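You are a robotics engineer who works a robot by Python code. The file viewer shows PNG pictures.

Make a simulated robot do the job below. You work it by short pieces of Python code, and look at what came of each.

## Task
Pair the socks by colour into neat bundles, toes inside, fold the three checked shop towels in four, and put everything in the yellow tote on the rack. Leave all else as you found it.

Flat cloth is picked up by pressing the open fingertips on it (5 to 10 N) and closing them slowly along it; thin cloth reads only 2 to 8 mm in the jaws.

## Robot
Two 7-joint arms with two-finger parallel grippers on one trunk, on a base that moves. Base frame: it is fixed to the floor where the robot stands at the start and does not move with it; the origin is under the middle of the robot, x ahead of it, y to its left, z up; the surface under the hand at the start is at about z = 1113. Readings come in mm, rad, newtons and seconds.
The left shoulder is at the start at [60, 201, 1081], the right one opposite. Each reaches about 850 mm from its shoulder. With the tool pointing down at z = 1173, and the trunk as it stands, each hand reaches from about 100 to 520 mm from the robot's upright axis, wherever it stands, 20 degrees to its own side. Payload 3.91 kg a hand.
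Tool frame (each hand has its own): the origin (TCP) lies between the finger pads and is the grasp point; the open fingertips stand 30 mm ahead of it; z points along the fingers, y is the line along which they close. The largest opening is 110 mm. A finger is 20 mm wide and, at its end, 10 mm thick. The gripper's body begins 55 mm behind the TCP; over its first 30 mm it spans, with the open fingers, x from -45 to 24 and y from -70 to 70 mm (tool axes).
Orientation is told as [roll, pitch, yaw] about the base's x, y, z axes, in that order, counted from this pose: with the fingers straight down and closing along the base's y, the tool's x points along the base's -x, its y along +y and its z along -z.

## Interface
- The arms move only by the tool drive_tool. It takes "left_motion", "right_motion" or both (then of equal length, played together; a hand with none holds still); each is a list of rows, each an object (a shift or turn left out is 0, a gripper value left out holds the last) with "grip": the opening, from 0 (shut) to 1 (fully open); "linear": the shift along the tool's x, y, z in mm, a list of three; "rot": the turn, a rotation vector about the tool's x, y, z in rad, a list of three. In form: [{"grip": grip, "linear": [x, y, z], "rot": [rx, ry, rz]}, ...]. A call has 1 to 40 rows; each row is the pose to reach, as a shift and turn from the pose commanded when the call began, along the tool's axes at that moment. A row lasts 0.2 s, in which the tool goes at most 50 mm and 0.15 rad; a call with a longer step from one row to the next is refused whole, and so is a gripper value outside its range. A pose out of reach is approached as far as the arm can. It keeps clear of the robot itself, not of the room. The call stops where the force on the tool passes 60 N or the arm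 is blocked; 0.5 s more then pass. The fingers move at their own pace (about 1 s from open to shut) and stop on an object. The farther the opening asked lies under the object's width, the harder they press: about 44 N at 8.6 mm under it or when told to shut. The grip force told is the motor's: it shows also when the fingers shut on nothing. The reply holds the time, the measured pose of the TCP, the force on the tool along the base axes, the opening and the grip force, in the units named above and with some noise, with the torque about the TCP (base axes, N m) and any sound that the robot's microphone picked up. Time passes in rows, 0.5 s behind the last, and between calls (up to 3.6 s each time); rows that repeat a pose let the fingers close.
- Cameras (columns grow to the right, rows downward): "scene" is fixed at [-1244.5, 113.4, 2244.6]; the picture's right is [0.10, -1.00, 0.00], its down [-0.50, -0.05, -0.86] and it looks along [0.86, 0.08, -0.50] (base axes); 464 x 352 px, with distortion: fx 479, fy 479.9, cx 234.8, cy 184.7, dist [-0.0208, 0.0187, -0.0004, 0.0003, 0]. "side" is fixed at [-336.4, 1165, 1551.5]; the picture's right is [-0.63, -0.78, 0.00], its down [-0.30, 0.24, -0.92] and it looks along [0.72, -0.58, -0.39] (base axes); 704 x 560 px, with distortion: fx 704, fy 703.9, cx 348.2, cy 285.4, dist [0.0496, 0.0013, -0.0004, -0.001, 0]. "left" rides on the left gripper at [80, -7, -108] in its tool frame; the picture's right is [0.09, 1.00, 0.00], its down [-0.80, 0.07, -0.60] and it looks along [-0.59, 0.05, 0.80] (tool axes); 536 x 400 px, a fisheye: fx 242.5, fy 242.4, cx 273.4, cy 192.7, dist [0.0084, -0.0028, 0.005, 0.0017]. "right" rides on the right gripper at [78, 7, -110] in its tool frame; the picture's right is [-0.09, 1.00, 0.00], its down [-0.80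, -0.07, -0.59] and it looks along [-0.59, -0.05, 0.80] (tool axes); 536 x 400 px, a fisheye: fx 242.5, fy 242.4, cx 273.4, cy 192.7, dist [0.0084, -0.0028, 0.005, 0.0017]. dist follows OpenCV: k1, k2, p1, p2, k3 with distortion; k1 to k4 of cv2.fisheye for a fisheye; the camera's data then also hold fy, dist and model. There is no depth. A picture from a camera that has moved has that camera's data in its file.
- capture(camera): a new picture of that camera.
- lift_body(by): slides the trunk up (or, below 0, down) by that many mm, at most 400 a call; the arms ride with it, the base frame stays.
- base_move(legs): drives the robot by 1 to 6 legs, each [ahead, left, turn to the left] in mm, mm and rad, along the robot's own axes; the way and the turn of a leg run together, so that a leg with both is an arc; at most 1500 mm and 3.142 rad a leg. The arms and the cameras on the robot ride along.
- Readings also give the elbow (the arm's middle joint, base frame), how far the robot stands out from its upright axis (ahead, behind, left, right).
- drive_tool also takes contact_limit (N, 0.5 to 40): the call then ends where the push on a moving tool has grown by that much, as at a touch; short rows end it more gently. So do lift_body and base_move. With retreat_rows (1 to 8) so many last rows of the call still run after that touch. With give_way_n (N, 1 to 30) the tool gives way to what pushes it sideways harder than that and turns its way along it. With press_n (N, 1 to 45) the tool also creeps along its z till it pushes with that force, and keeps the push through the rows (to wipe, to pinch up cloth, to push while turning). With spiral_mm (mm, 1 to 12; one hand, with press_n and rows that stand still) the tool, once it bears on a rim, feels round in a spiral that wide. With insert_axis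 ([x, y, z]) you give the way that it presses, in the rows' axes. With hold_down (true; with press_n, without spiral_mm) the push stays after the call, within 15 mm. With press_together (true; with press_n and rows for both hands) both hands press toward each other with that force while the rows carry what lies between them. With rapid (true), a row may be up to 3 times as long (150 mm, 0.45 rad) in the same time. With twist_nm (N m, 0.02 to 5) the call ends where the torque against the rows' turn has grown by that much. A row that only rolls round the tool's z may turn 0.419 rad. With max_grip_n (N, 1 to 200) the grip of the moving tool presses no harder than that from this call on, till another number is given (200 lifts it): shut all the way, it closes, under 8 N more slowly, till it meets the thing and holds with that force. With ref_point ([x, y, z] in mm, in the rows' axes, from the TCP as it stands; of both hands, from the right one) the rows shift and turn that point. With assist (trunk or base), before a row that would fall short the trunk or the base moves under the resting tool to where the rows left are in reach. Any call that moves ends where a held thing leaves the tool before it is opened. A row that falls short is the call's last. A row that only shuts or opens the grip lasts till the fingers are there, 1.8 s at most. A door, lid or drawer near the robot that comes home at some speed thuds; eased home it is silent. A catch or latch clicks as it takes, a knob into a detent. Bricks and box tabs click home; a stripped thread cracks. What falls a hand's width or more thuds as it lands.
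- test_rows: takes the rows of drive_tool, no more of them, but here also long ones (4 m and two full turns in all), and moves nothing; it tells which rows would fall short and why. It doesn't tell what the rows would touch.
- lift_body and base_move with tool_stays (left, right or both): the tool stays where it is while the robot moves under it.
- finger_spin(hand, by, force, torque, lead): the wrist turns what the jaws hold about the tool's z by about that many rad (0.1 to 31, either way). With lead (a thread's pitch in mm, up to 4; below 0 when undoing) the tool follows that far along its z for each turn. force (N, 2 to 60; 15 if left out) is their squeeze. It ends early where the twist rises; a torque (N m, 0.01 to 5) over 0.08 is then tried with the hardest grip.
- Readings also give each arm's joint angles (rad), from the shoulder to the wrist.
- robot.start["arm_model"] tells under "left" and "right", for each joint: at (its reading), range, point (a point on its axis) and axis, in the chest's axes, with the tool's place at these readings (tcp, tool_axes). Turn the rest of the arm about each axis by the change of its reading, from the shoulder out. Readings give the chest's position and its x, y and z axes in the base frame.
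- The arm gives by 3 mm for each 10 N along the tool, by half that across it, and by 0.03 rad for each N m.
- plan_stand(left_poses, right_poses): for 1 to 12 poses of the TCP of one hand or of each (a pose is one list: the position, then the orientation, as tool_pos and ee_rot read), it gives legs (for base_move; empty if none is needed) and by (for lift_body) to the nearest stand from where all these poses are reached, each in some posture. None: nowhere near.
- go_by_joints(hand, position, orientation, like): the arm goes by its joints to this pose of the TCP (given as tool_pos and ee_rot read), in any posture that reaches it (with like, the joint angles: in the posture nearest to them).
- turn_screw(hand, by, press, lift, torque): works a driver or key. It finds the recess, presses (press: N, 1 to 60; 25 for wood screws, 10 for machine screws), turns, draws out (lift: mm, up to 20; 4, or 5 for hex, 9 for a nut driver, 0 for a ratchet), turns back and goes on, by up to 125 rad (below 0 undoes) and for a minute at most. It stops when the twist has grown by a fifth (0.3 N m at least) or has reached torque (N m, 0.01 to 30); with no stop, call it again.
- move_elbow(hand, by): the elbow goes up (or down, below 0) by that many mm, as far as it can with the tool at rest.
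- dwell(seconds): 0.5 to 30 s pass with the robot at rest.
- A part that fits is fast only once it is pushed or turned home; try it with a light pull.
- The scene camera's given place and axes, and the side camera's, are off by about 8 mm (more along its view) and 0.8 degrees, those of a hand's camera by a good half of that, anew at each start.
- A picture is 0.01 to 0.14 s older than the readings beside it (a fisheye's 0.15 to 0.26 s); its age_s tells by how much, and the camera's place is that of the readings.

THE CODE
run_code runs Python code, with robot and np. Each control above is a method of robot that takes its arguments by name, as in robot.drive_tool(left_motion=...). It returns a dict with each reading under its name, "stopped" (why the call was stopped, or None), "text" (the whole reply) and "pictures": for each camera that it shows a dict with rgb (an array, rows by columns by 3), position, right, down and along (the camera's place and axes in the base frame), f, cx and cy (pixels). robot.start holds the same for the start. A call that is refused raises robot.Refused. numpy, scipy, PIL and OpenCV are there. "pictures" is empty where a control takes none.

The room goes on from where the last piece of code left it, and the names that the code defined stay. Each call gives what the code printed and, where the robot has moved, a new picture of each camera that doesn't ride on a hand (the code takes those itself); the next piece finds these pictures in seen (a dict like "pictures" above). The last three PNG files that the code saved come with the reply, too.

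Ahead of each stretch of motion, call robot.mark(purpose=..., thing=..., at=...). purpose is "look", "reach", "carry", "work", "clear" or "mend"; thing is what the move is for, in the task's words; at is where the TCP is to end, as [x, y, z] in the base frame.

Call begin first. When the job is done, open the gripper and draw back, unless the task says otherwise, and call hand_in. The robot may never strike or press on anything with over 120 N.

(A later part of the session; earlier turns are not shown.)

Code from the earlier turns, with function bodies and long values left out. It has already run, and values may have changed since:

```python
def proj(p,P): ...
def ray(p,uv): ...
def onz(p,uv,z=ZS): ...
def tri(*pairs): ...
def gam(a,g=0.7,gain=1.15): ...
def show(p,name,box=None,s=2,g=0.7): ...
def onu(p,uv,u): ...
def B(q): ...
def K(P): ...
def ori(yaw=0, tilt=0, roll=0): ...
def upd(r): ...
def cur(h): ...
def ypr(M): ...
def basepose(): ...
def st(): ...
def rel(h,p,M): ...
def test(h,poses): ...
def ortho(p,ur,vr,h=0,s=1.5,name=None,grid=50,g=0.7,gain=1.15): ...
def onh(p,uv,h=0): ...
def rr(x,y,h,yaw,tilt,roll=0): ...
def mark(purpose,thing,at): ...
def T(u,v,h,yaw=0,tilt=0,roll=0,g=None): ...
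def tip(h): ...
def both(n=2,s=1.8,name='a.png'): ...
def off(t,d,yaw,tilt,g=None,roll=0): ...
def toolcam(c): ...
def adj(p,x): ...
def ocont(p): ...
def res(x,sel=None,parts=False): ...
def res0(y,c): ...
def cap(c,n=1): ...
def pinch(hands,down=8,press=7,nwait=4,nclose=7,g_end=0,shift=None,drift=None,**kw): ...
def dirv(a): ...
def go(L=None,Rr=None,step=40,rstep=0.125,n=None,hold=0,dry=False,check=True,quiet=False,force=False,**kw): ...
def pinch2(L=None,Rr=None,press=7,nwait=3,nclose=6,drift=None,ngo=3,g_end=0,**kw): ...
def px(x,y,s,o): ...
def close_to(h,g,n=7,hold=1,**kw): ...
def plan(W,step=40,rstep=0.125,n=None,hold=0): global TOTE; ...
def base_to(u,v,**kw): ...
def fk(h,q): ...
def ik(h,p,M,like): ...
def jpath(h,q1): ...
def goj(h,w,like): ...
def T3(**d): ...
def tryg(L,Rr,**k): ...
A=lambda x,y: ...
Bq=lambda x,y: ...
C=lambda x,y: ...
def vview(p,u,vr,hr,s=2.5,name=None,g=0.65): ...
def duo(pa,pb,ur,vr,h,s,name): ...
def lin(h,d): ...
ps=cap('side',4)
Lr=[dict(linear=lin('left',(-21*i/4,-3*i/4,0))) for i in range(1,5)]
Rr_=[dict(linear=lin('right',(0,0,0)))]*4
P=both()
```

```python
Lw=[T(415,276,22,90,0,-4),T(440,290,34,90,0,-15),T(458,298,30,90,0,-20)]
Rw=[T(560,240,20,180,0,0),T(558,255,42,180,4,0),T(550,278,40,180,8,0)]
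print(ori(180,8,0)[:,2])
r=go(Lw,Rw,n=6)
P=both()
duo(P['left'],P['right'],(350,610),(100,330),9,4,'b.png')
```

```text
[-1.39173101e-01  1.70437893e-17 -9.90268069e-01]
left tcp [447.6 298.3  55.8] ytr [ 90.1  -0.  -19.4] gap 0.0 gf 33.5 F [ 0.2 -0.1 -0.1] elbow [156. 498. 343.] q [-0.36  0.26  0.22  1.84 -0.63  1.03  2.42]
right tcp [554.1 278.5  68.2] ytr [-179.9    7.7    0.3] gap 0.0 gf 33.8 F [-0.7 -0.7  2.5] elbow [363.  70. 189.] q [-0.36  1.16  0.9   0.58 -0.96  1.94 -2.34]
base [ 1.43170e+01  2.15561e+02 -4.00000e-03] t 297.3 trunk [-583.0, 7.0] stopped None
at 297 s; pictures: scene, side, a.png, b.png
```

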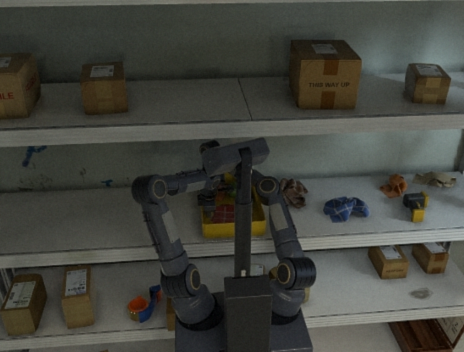

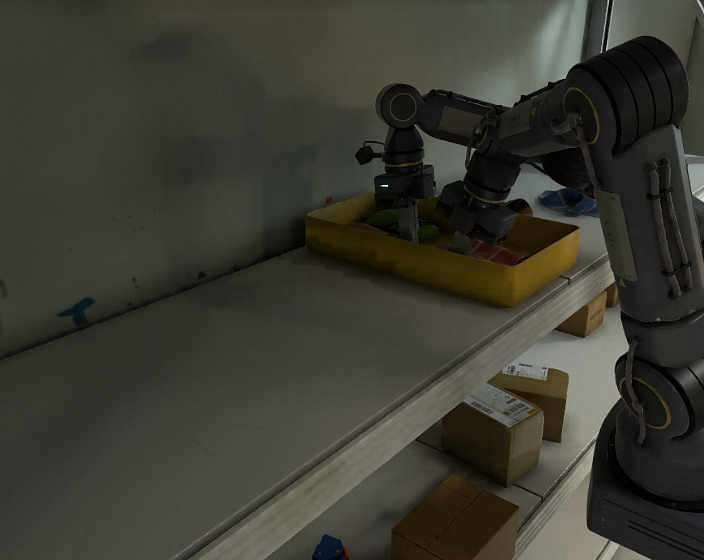

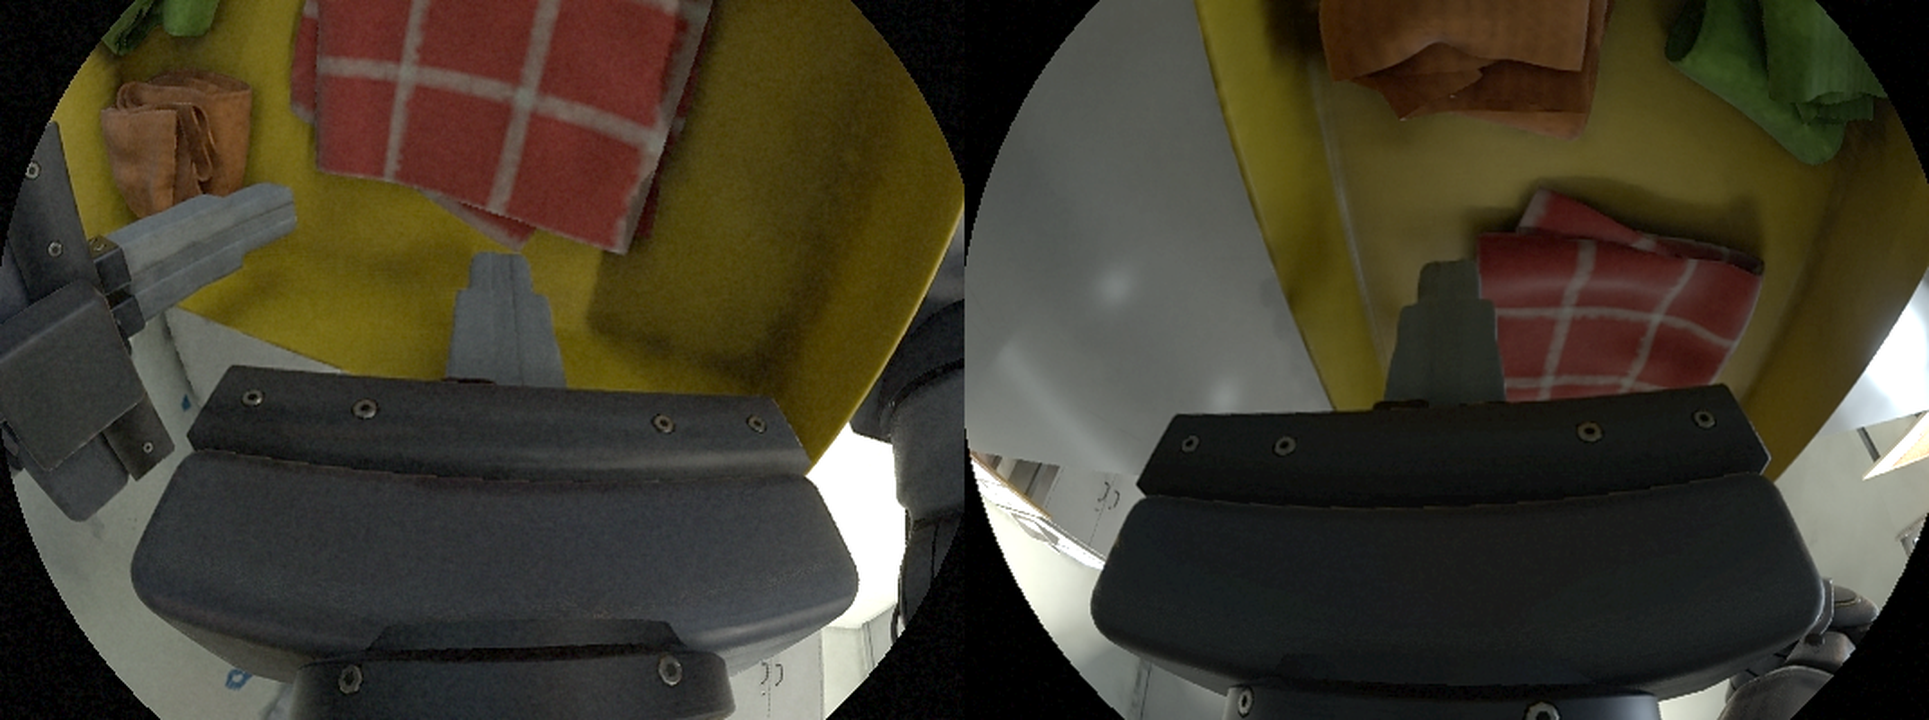

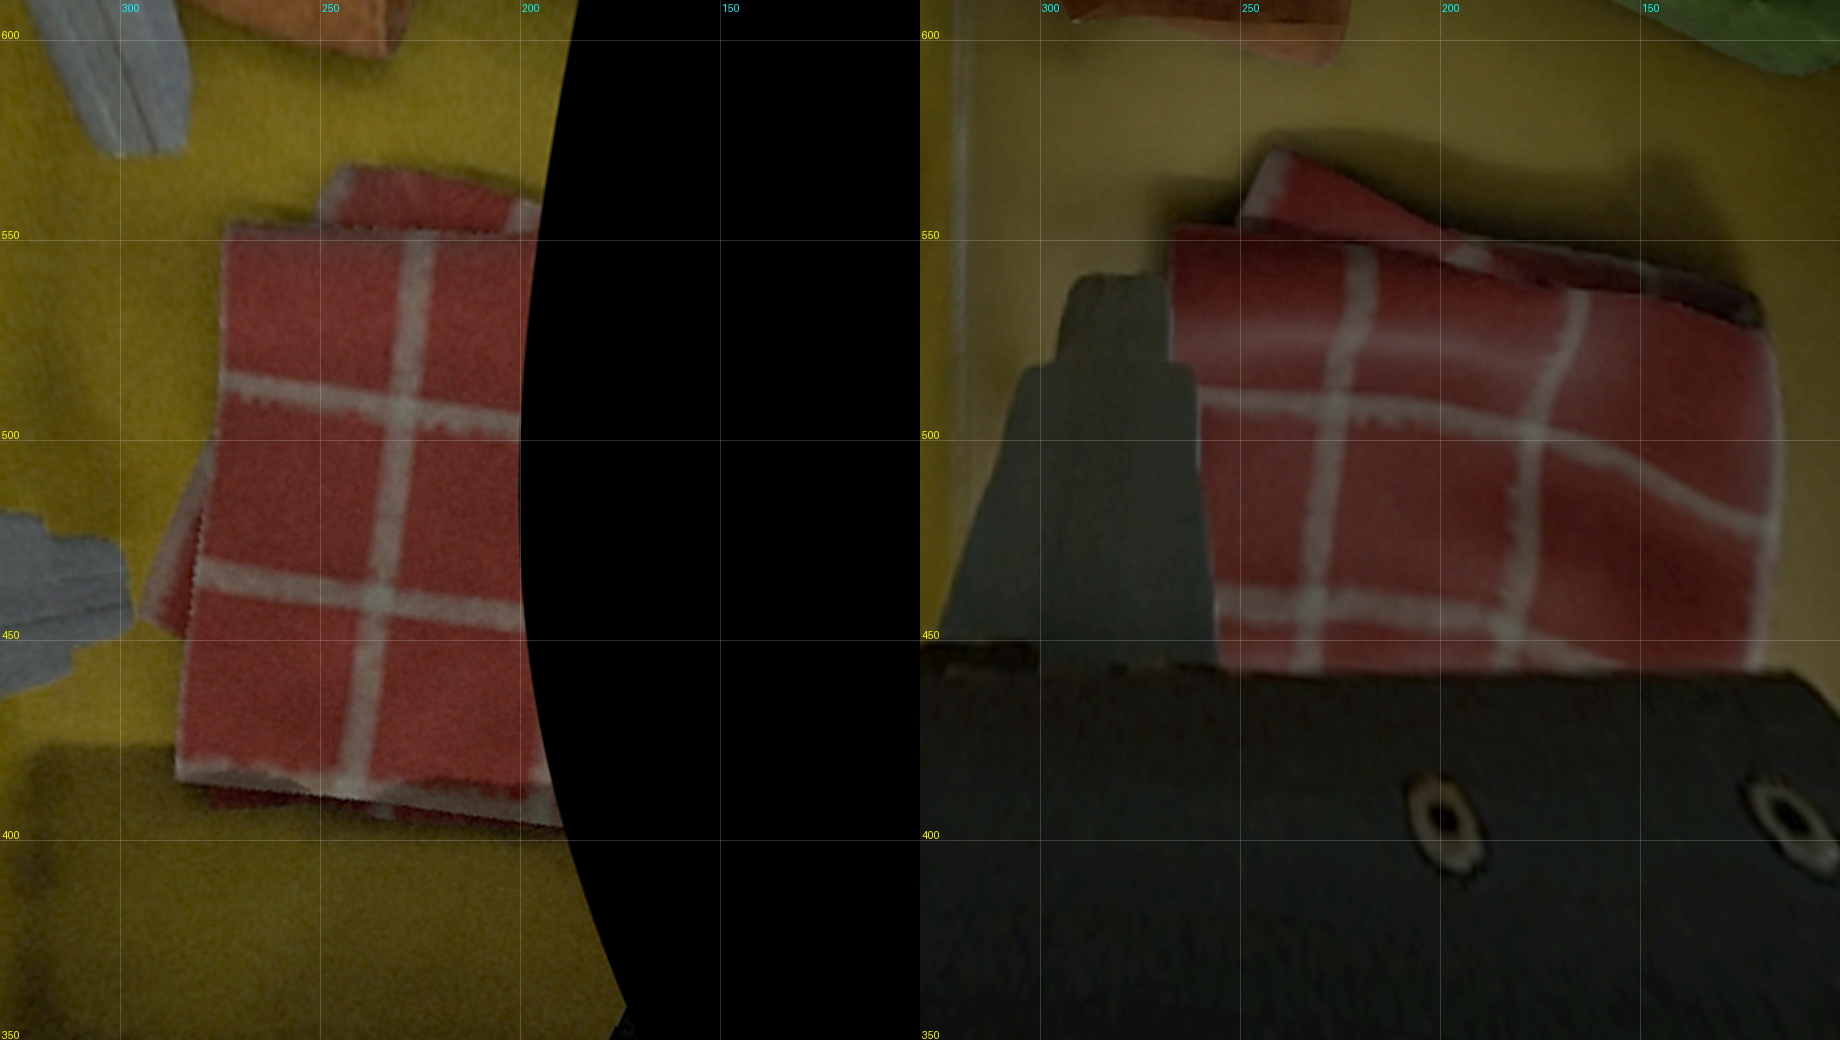

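```python
Lw=[T(468,297,22,90,0,-13),T(469,297,13,90,0,-13)]
Rw=[T(545,274,27,180,19,-8),T(543,273,14,180,20,-8)]
print(tryg(Lw,Rw))
r=go(Lw,Rw,n=4,quiet=True)
Lr=[dict(linear=lin('left',(0,0,-2)))]*5+[dict(linear=lin('left',(-36*i/7,2*i/7,-2))) for i in range(1,8)]
Rr_=[dict(linear=lin('right',(0,0,-2)))]*12
r=upd(robot.drive_tool(left_motion=Lr,right_motion=Rr_,press_n=5.5)); st(); print(tip('left'),tip('right'))
P=both()
duo(P['left'],P['right'],(350,610),(100,330),9,4,'b.png')
```

```text
OK
left tcp [429.6 298.   35.8] ytr [ 89.8  -0.2 -13.7] gap 0.0 gf 34.1 F [ 2.4  0.3 10.1] elbow [162. 497. 342.] q [-0.35  0.28  0.22  1.86 -0.56  1.05  2.39]
right tcp [551.8 269.7  37.4] ytr [179.8  20.3  -7.9] gap 0.0 gf 34.1 F [-0.9 -0.2  5.1] elbow [381.  54. 158.] q [-0.27  1.24  0.97  0.54 -0.81  1.97 -2.34]
base [ 1.43380e+01  2.15659e+02 -4.00000e-03] t 301.4 trunk [-583.0, 7.0] stopped None
[436.67589269 297.86907652   6.65287541] [541.46255609 273.80988388   9.52771398]
at 301 s; pictures: scene, side, a.png, b.png
```

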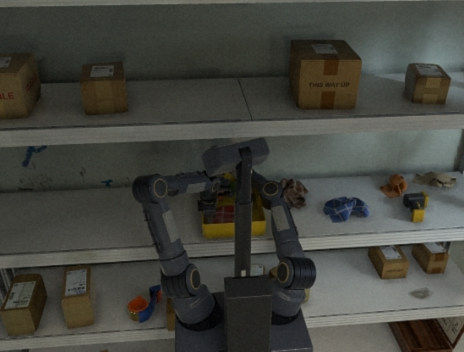

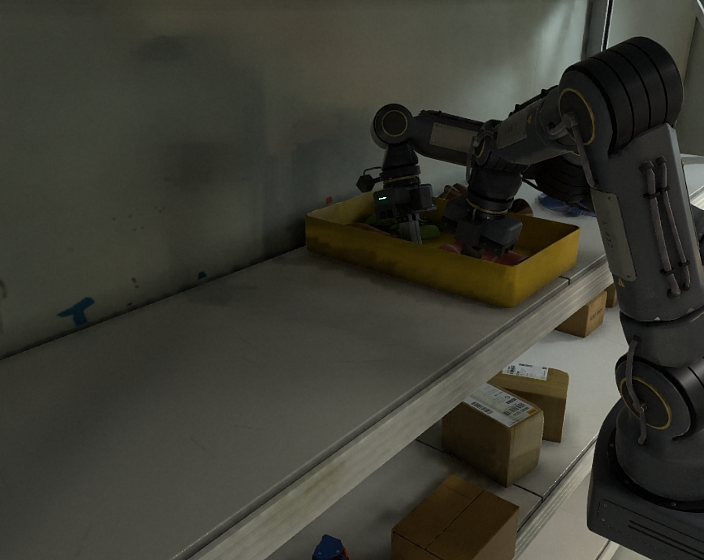

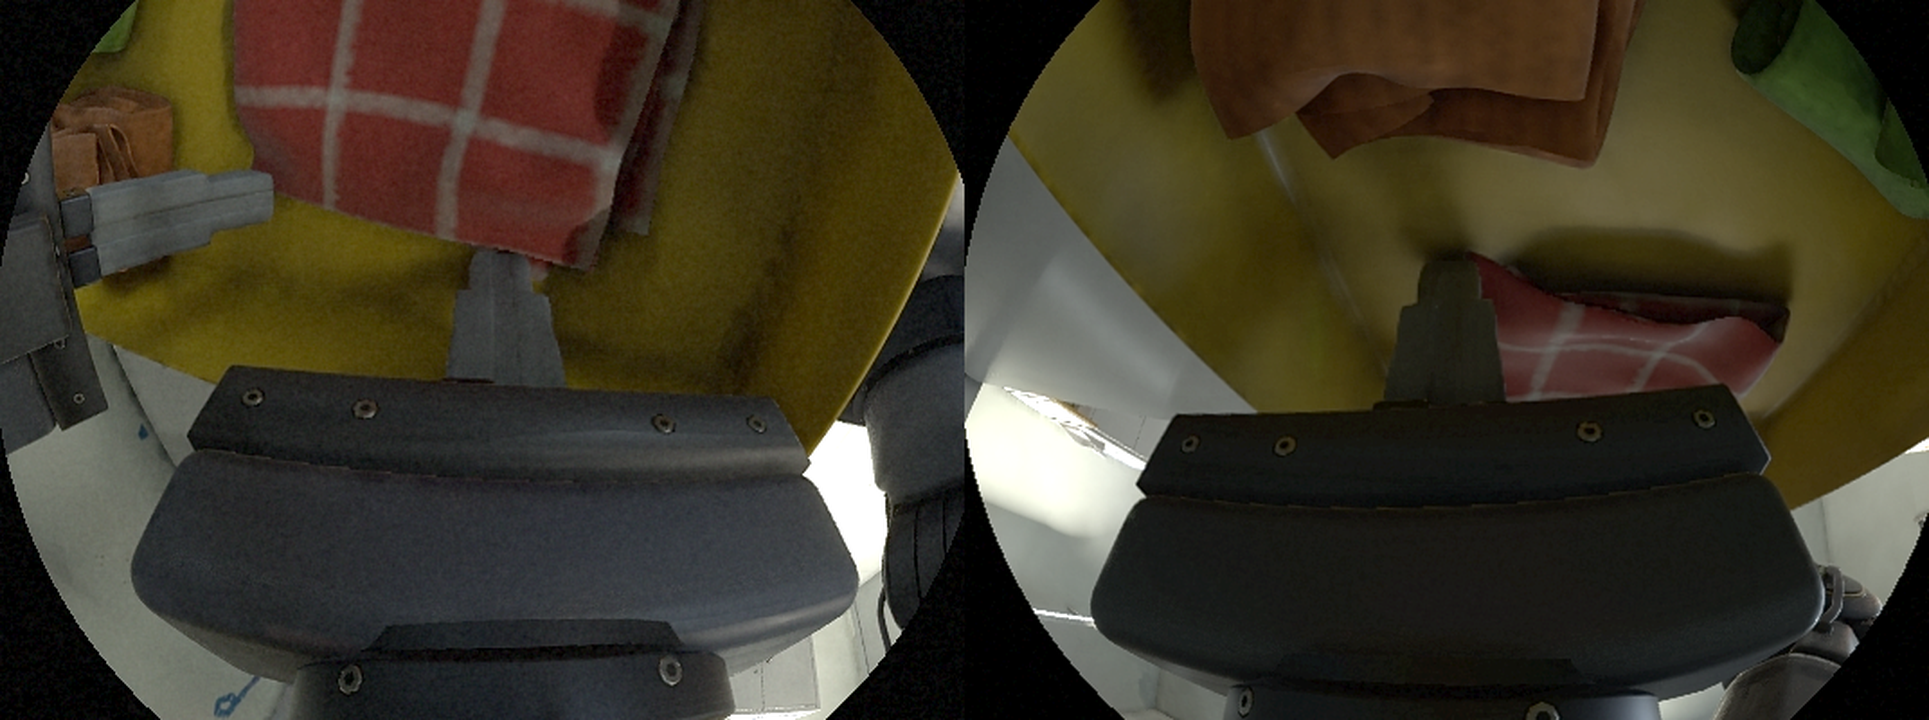

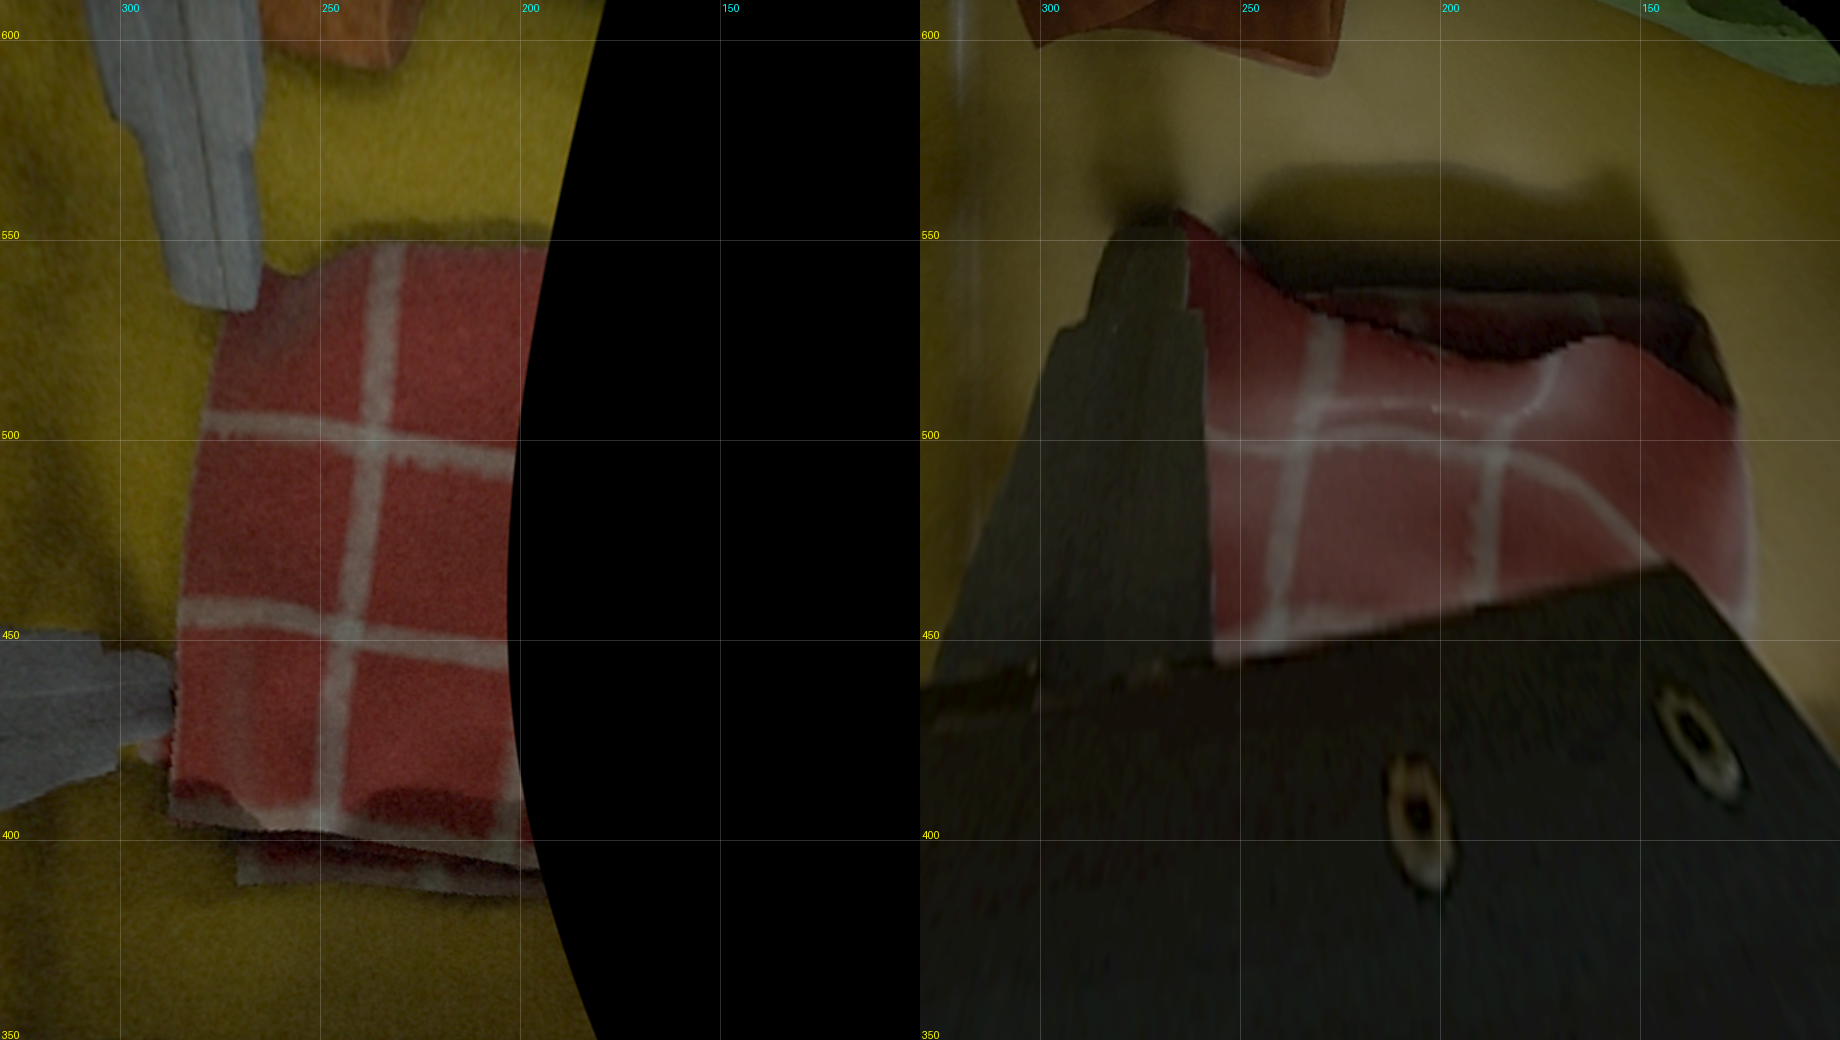

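```python
mark('clear','red checked towel',(500,150,140))
Lw=[T(437,299,30,90,0,-13),T(415,305,85,90,0,-15),T(350,340,120,90,0,-20,g=20)]
Rw=[T(543,273,30,180,19,-8),T(535,240,85,178,12,-6),T(500,150,115,165,0,0,g=30)]
print(tryg(Lw,Rw))
r=go(Lw,Rw,step=30)
P=both()
duo(P['left'],P['right'],(350,610),(100,330),12,4,'b.png')
```

```text
OK
left tcp [339.2 339.9 145.5] ytr [ 90.2   0.2 -19.4] gap 20.0 gf 0.1 F [-0.2  0.  -0.5] elbow [ 37. 547. 336.] q [-0.43 -0.12  0.28  1.91 -0.46  1.34  2.33]
right tcp [499.  149.3 143.6] ytr [ 1.648e+02 -0.000e+00 -1.000e-01] gap 29.9 gf 0.1 F [-0.6 -0.8  2.7] elbow [286. -68. 275.] q [-0.04  0.69  0.91  1.12 -0.76  1.81 -2.08]
base [ 1.43170e+01  2.15561e+02 -4.00000e-03] t 304.2 trunk [-583.0, 7.0] stopped None
at 304 s; pictures: scene, side, a.png, b.png
```

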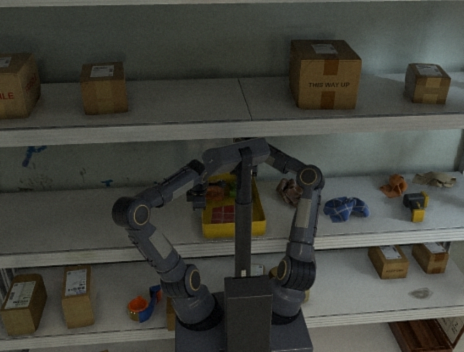

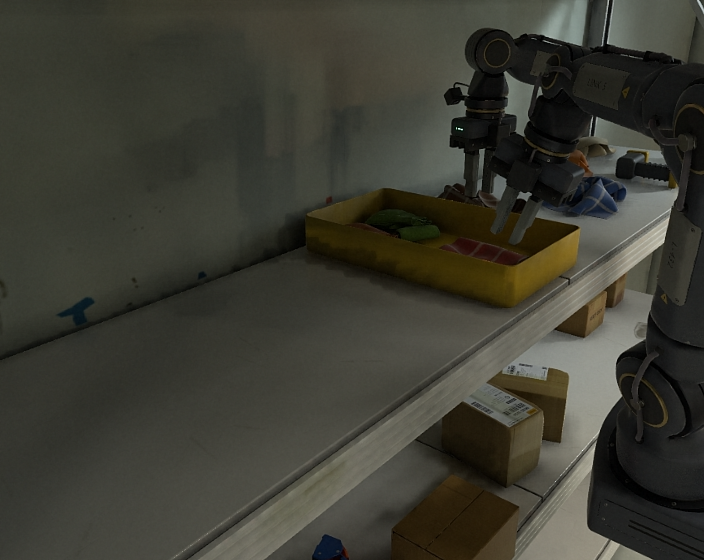

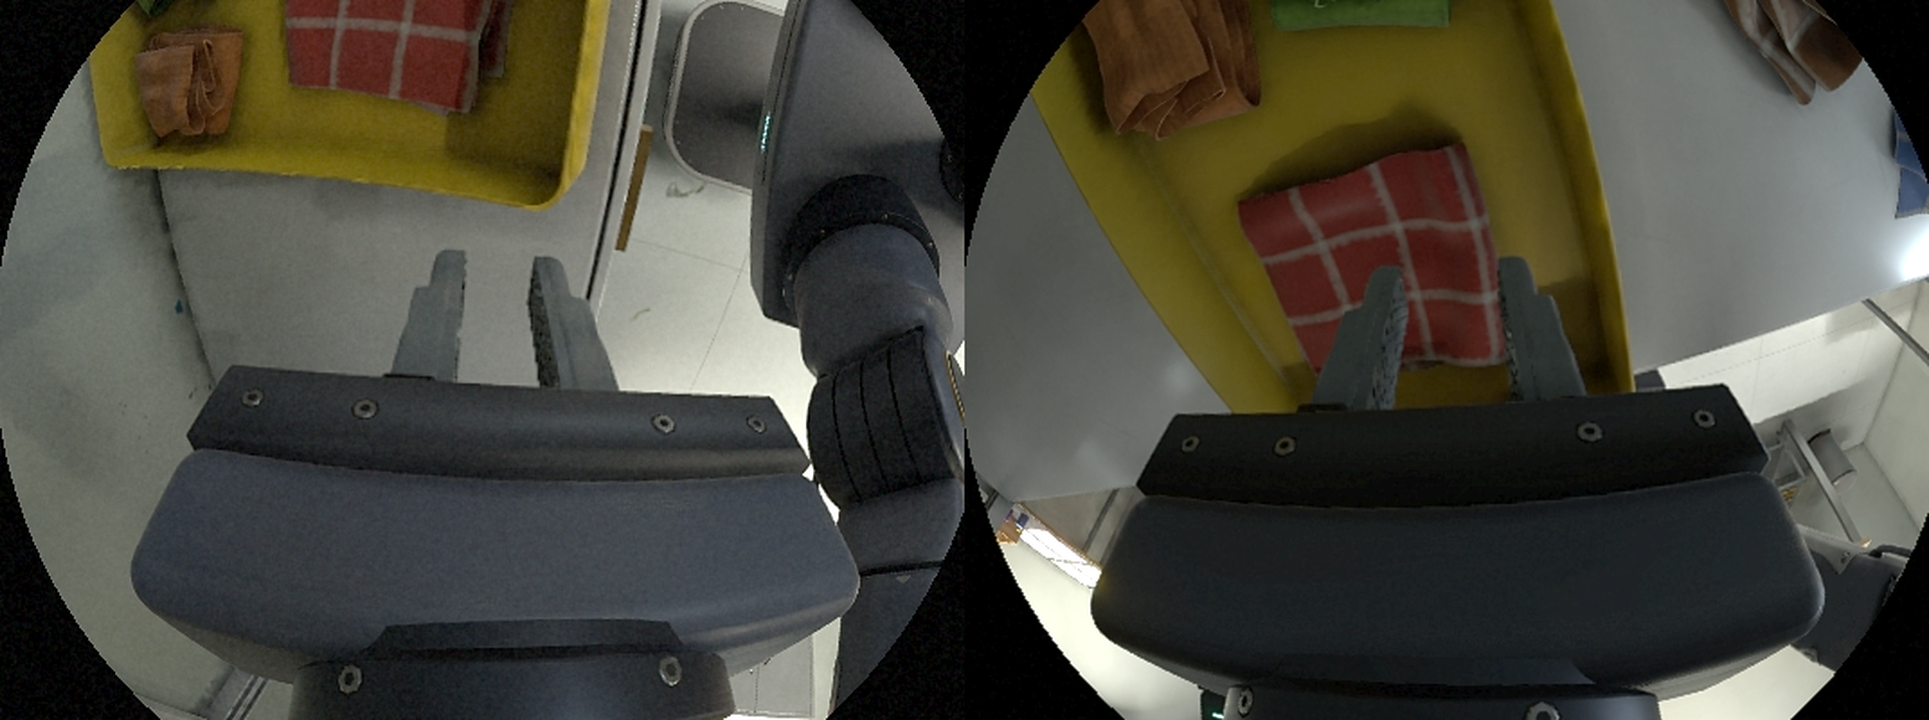

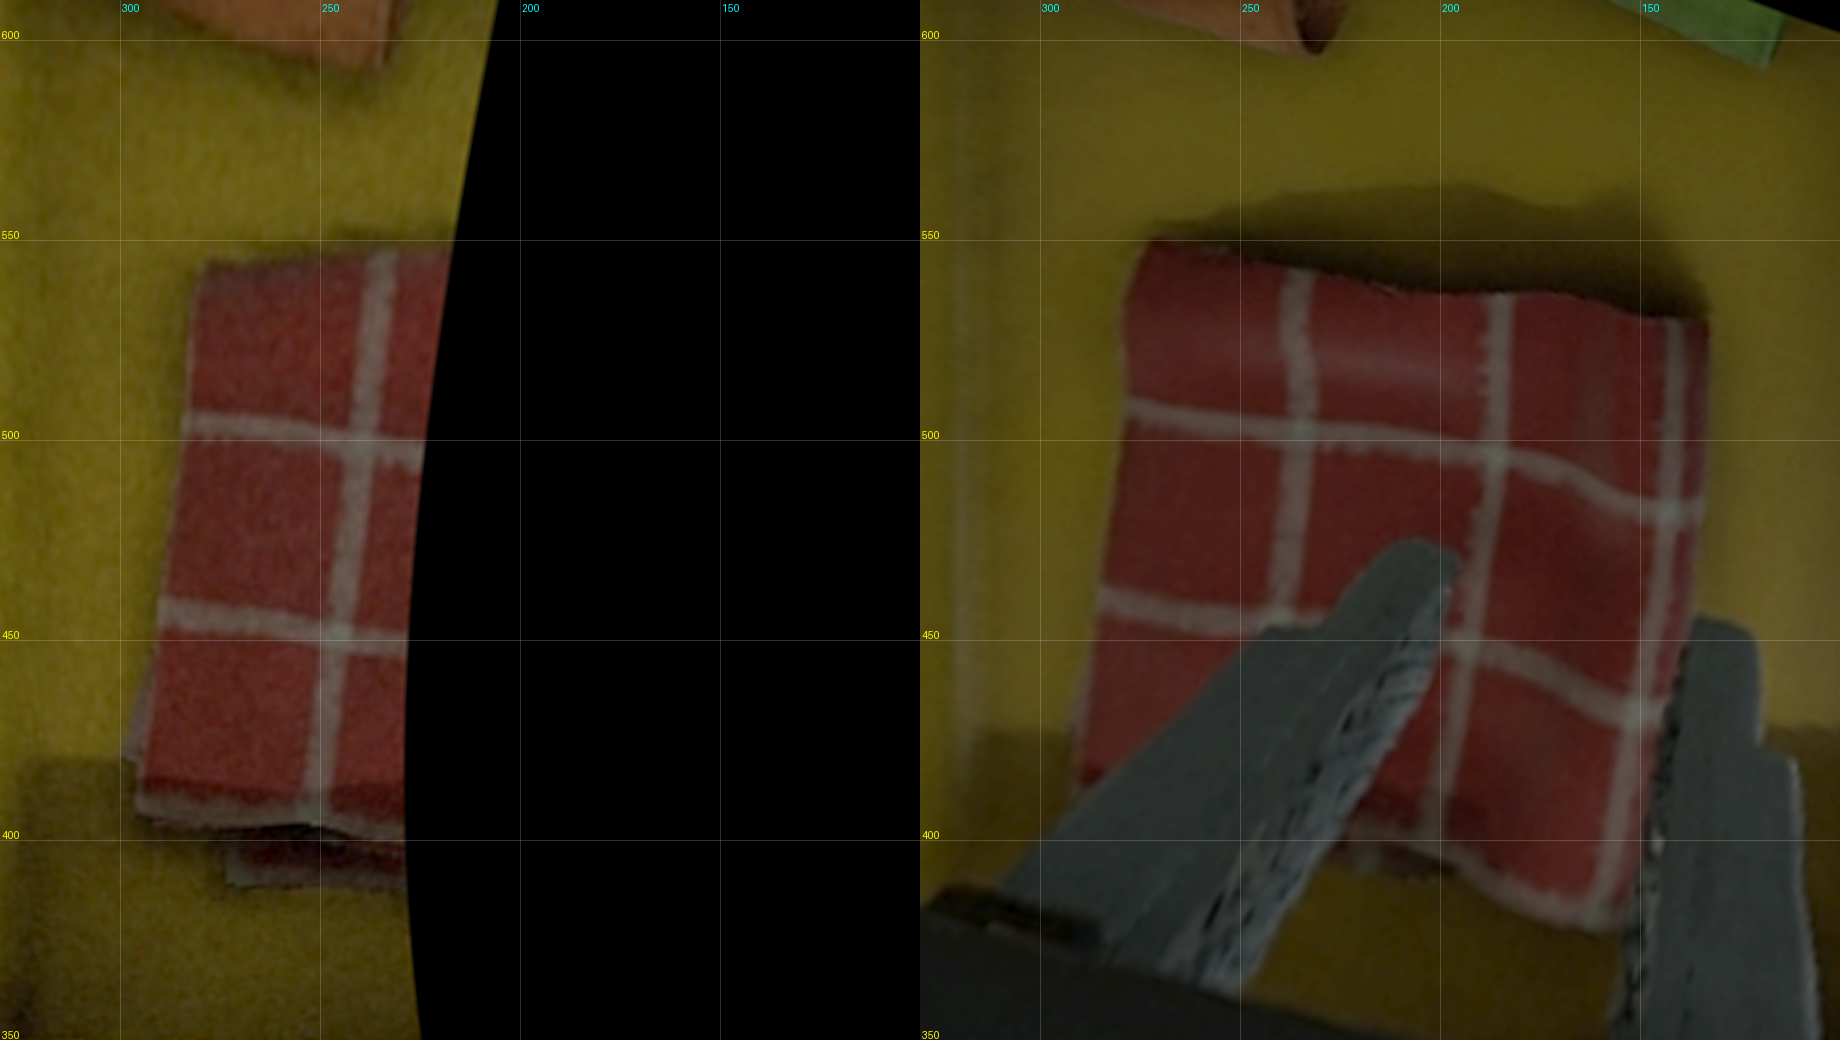

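```python
Rw=[T(545,50,120,130,0,0,g=40),T(590,-35,120,95,0,0,g=46)]
print(tryg(None,Rw))
mark('reach','brown checked towel',(590,-35,150))
r=go(None,Rw,step=35,rstep=0.14)
pb1=cap('right',5); show(pb1,'a.png',(90,0,470,260),4,g=0.6)
ortho(pb1,(470,780),(-190,30),h=25,s=4,name='b.png',g=0.6)
ps=cap('side',5); show(ps,'c.png',(420,160,640,240),7,g=0.6)
```

```text
OK
left tcp [339.2 339.5 145.5] ytr [ 90.2   0.2 -19.4] gap 20.0 gf 0.0 F [-0.  -0.1 -0.4] elbow [ 37. 547. 336.] q [-0.43 -0.12  0.28  1.91 -0.46  1.34  2.33]
right tcp [590.5 -35.5 150.8] ytr [95.   0.2 -0.2] gap 46.0 gf 0.1 F [-0.5 -0.7  1.7] elbow [298. -90. 256.] q [ 0.08  0.73  0.61  0.67 -0.76  1.9  -1.47]
base [ 1.43170e+01  2.15561e+02 -4.00000e-03] t 307.5 trunk [-583.0, 7.0] stopped None
at 307 s; pictures: scene, side, a.png, b.png, c.png
```

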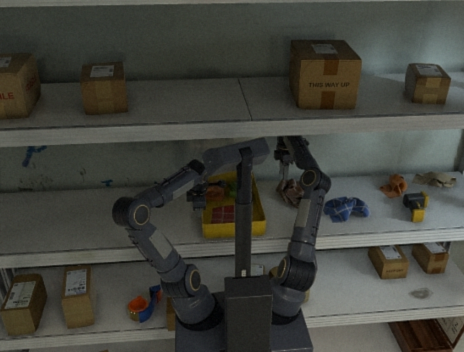

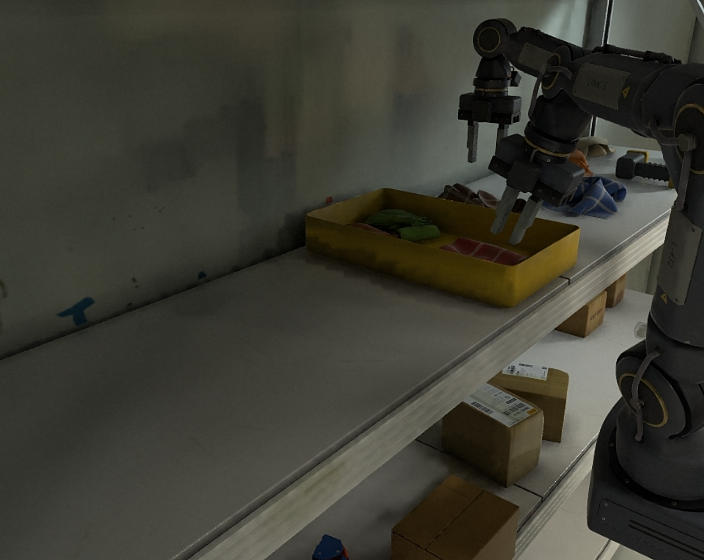

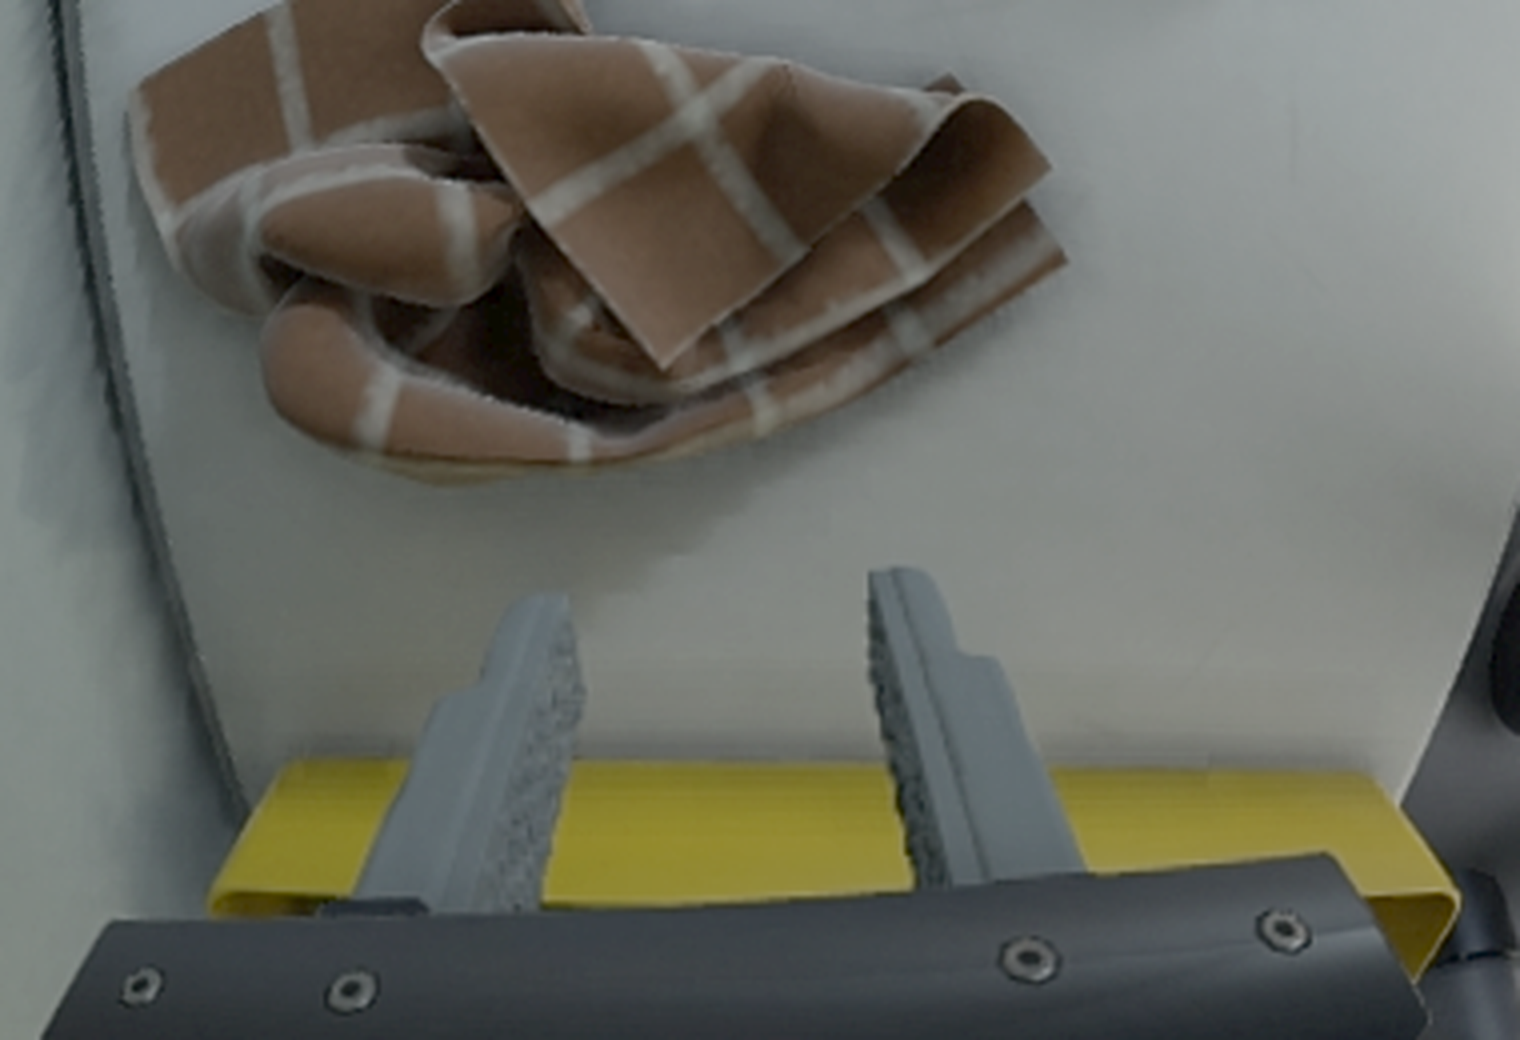

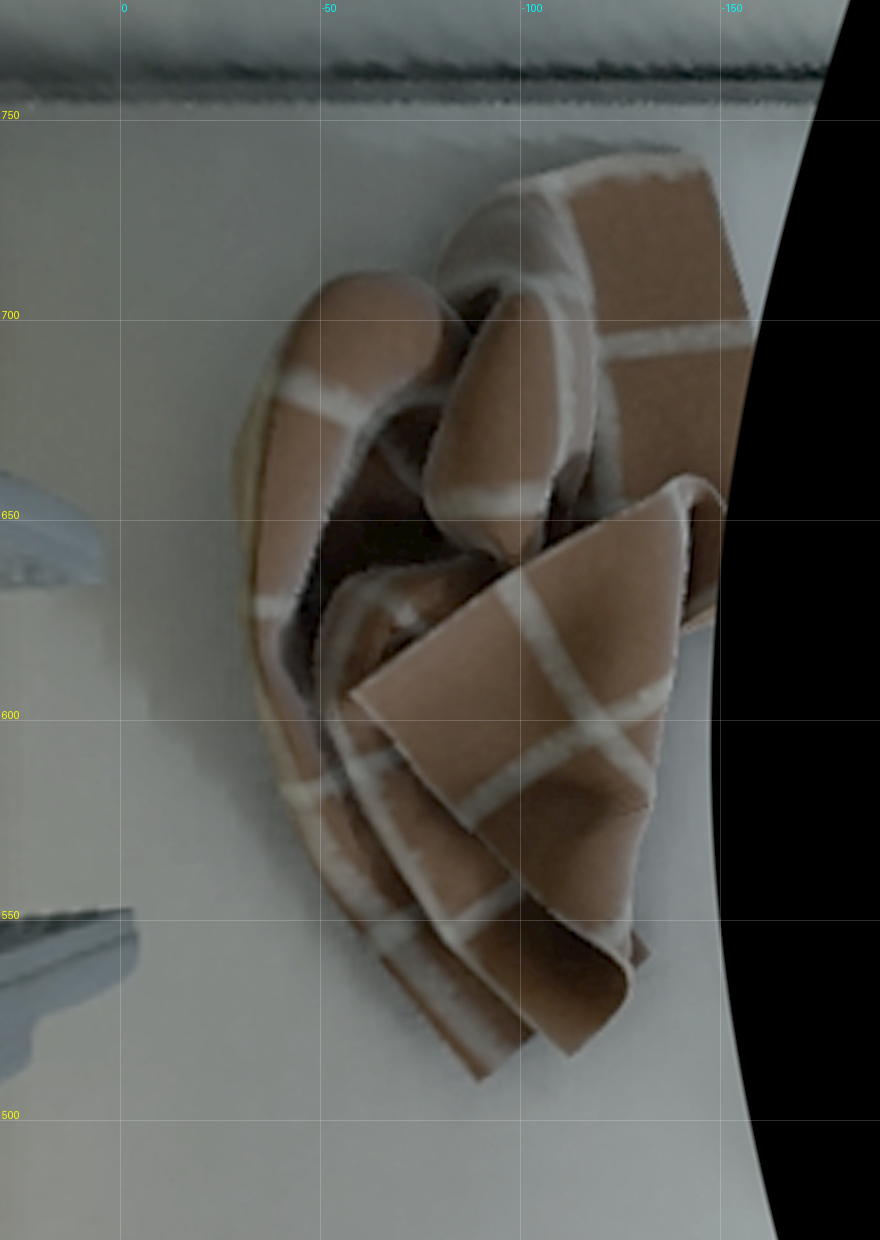

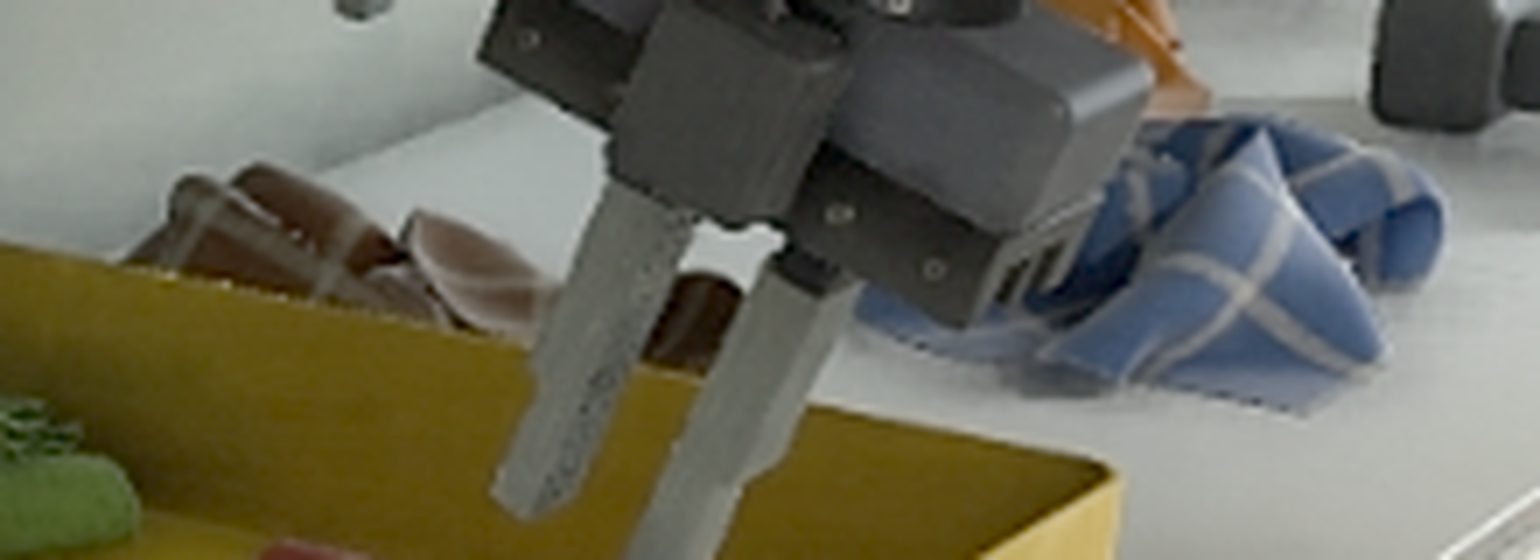

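```python
for nm,xy in dict(K2=(135,90),l1=(272,2),l1in=(300,145),w1=(170,215),loop=(425,45)).items():
    print(nm,np.round(onh(pb1,px(xy[0],xy[1],4,(90,0)),1)))
for u in (695,705,715,722):
    v=-165+ (u-695)*0.27
    for tl in (-12,-20,-28,-36):
        t=test('right',[T(u-8,v+5,50,105,tl,0)[:2],T(u,v+3,0,105,tl,0)[:2]])
        print(u,tl,t[:90].replace('\n',' '))
```

```text
K2 [[ 754. -148.    1.]]
l1 [[ 710. -164.    1.]]
l1in [[ 704. -122.    1.]]
w1 [[ 747. -110.    1.]]
loop [[ 668. -144.    1.]]
695 -12 right hand would fall short: row 1, 2 (row 1: joint 4 at its end (1 is at the shoulder); s
695 -20 every row is in reach
695 -28 every row is in reach
695 -36 every row is in reach
705 -12 right hand would fall short: row 1, 2 (row 1: joint 4 at its end (1 is at the shoulder); s
705 -20 right hand would fall short: row 1 (row 1: joint 4 at its end (1 is at the shoulder); shor
705 -28 every row is in reach
705 -36 every row is in reach
715 -12 right hand would fall short: row 1, 2 (row 1: joint 4 at its end (1 is at the shoulder); s
715 -20 right hand would fall short: row 1, 2 (row 1: joint 4 at its end (1 is at the shoulder); s
715 -28 every row is in reach
715 -36 every row is in reach
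722 -12 right hand would fall short: row 1, 2 (row 1: joint 4, 6 at its end (1 is at the shoulder)
722 -20 right hand would fall short: row 1, 2 (row 1: joint 4 at its end (1 is at the shoulder); s
722 -28 right hand would fall short: row 1 (row 1: joint 4 at its end (1 is at the shoulder); shor
722 -36 every row is in reach
at 307 s; pictures: scene, side
```

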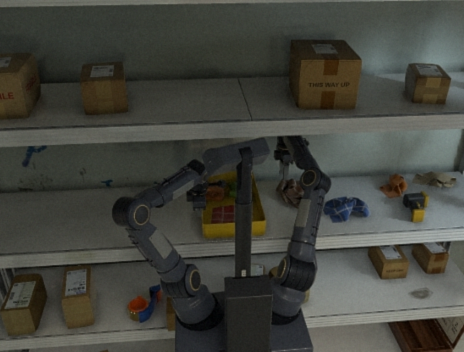

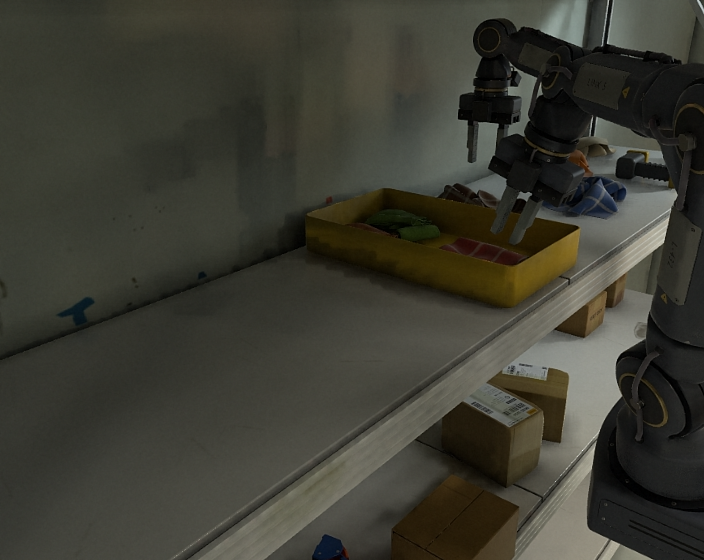

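```python
Rw=[T(650,-115,105,103,-18,0,g=46),T(695,-162,62,108,-26,0,g=46),T(706,-164,28,108,-26,0,g=46)]
print(tryg(None,Rw))
mark('reach','brown checked towel',(704,-150,32))
r=go(None,Rw,step=30)
pb2=cap('right',5); show(pb2,'a.png',(90,0,470,260),4,g=0.6)
ortho(pb2,(600,790),(-230,-60),h=1,s=5,name='b.png',g=0.6)
```

```text
OK
left tcp [339.1 339.5 145. ] ytr [ 90.2   0.2 -19.4] gap 20.0 gf 0.0 F [-0.3 -0.  -0.1] elbow [ 36. 548. 335.] q [-0.43 -0.12  0.28  1.91 -0.46  1.33  2.33]
right tcp [ 702.5 -152.2   54.2] ytr [107.9 -26.3   0.3] gap 46.0 gf 0.0 F [-0.5 -0.5  1.9] elbow [368. -58. 173.] q [ 0.05  1.07  0.36  0.31 -1.11  1.62 -1.96]
base [ 1.43170e+01  2.15561e+02 -4.00000e-03] t 309.9 trunk [-583.0, 7.0] stopped None
at 310 s; pictures: scene, side, a.png, b.png
```

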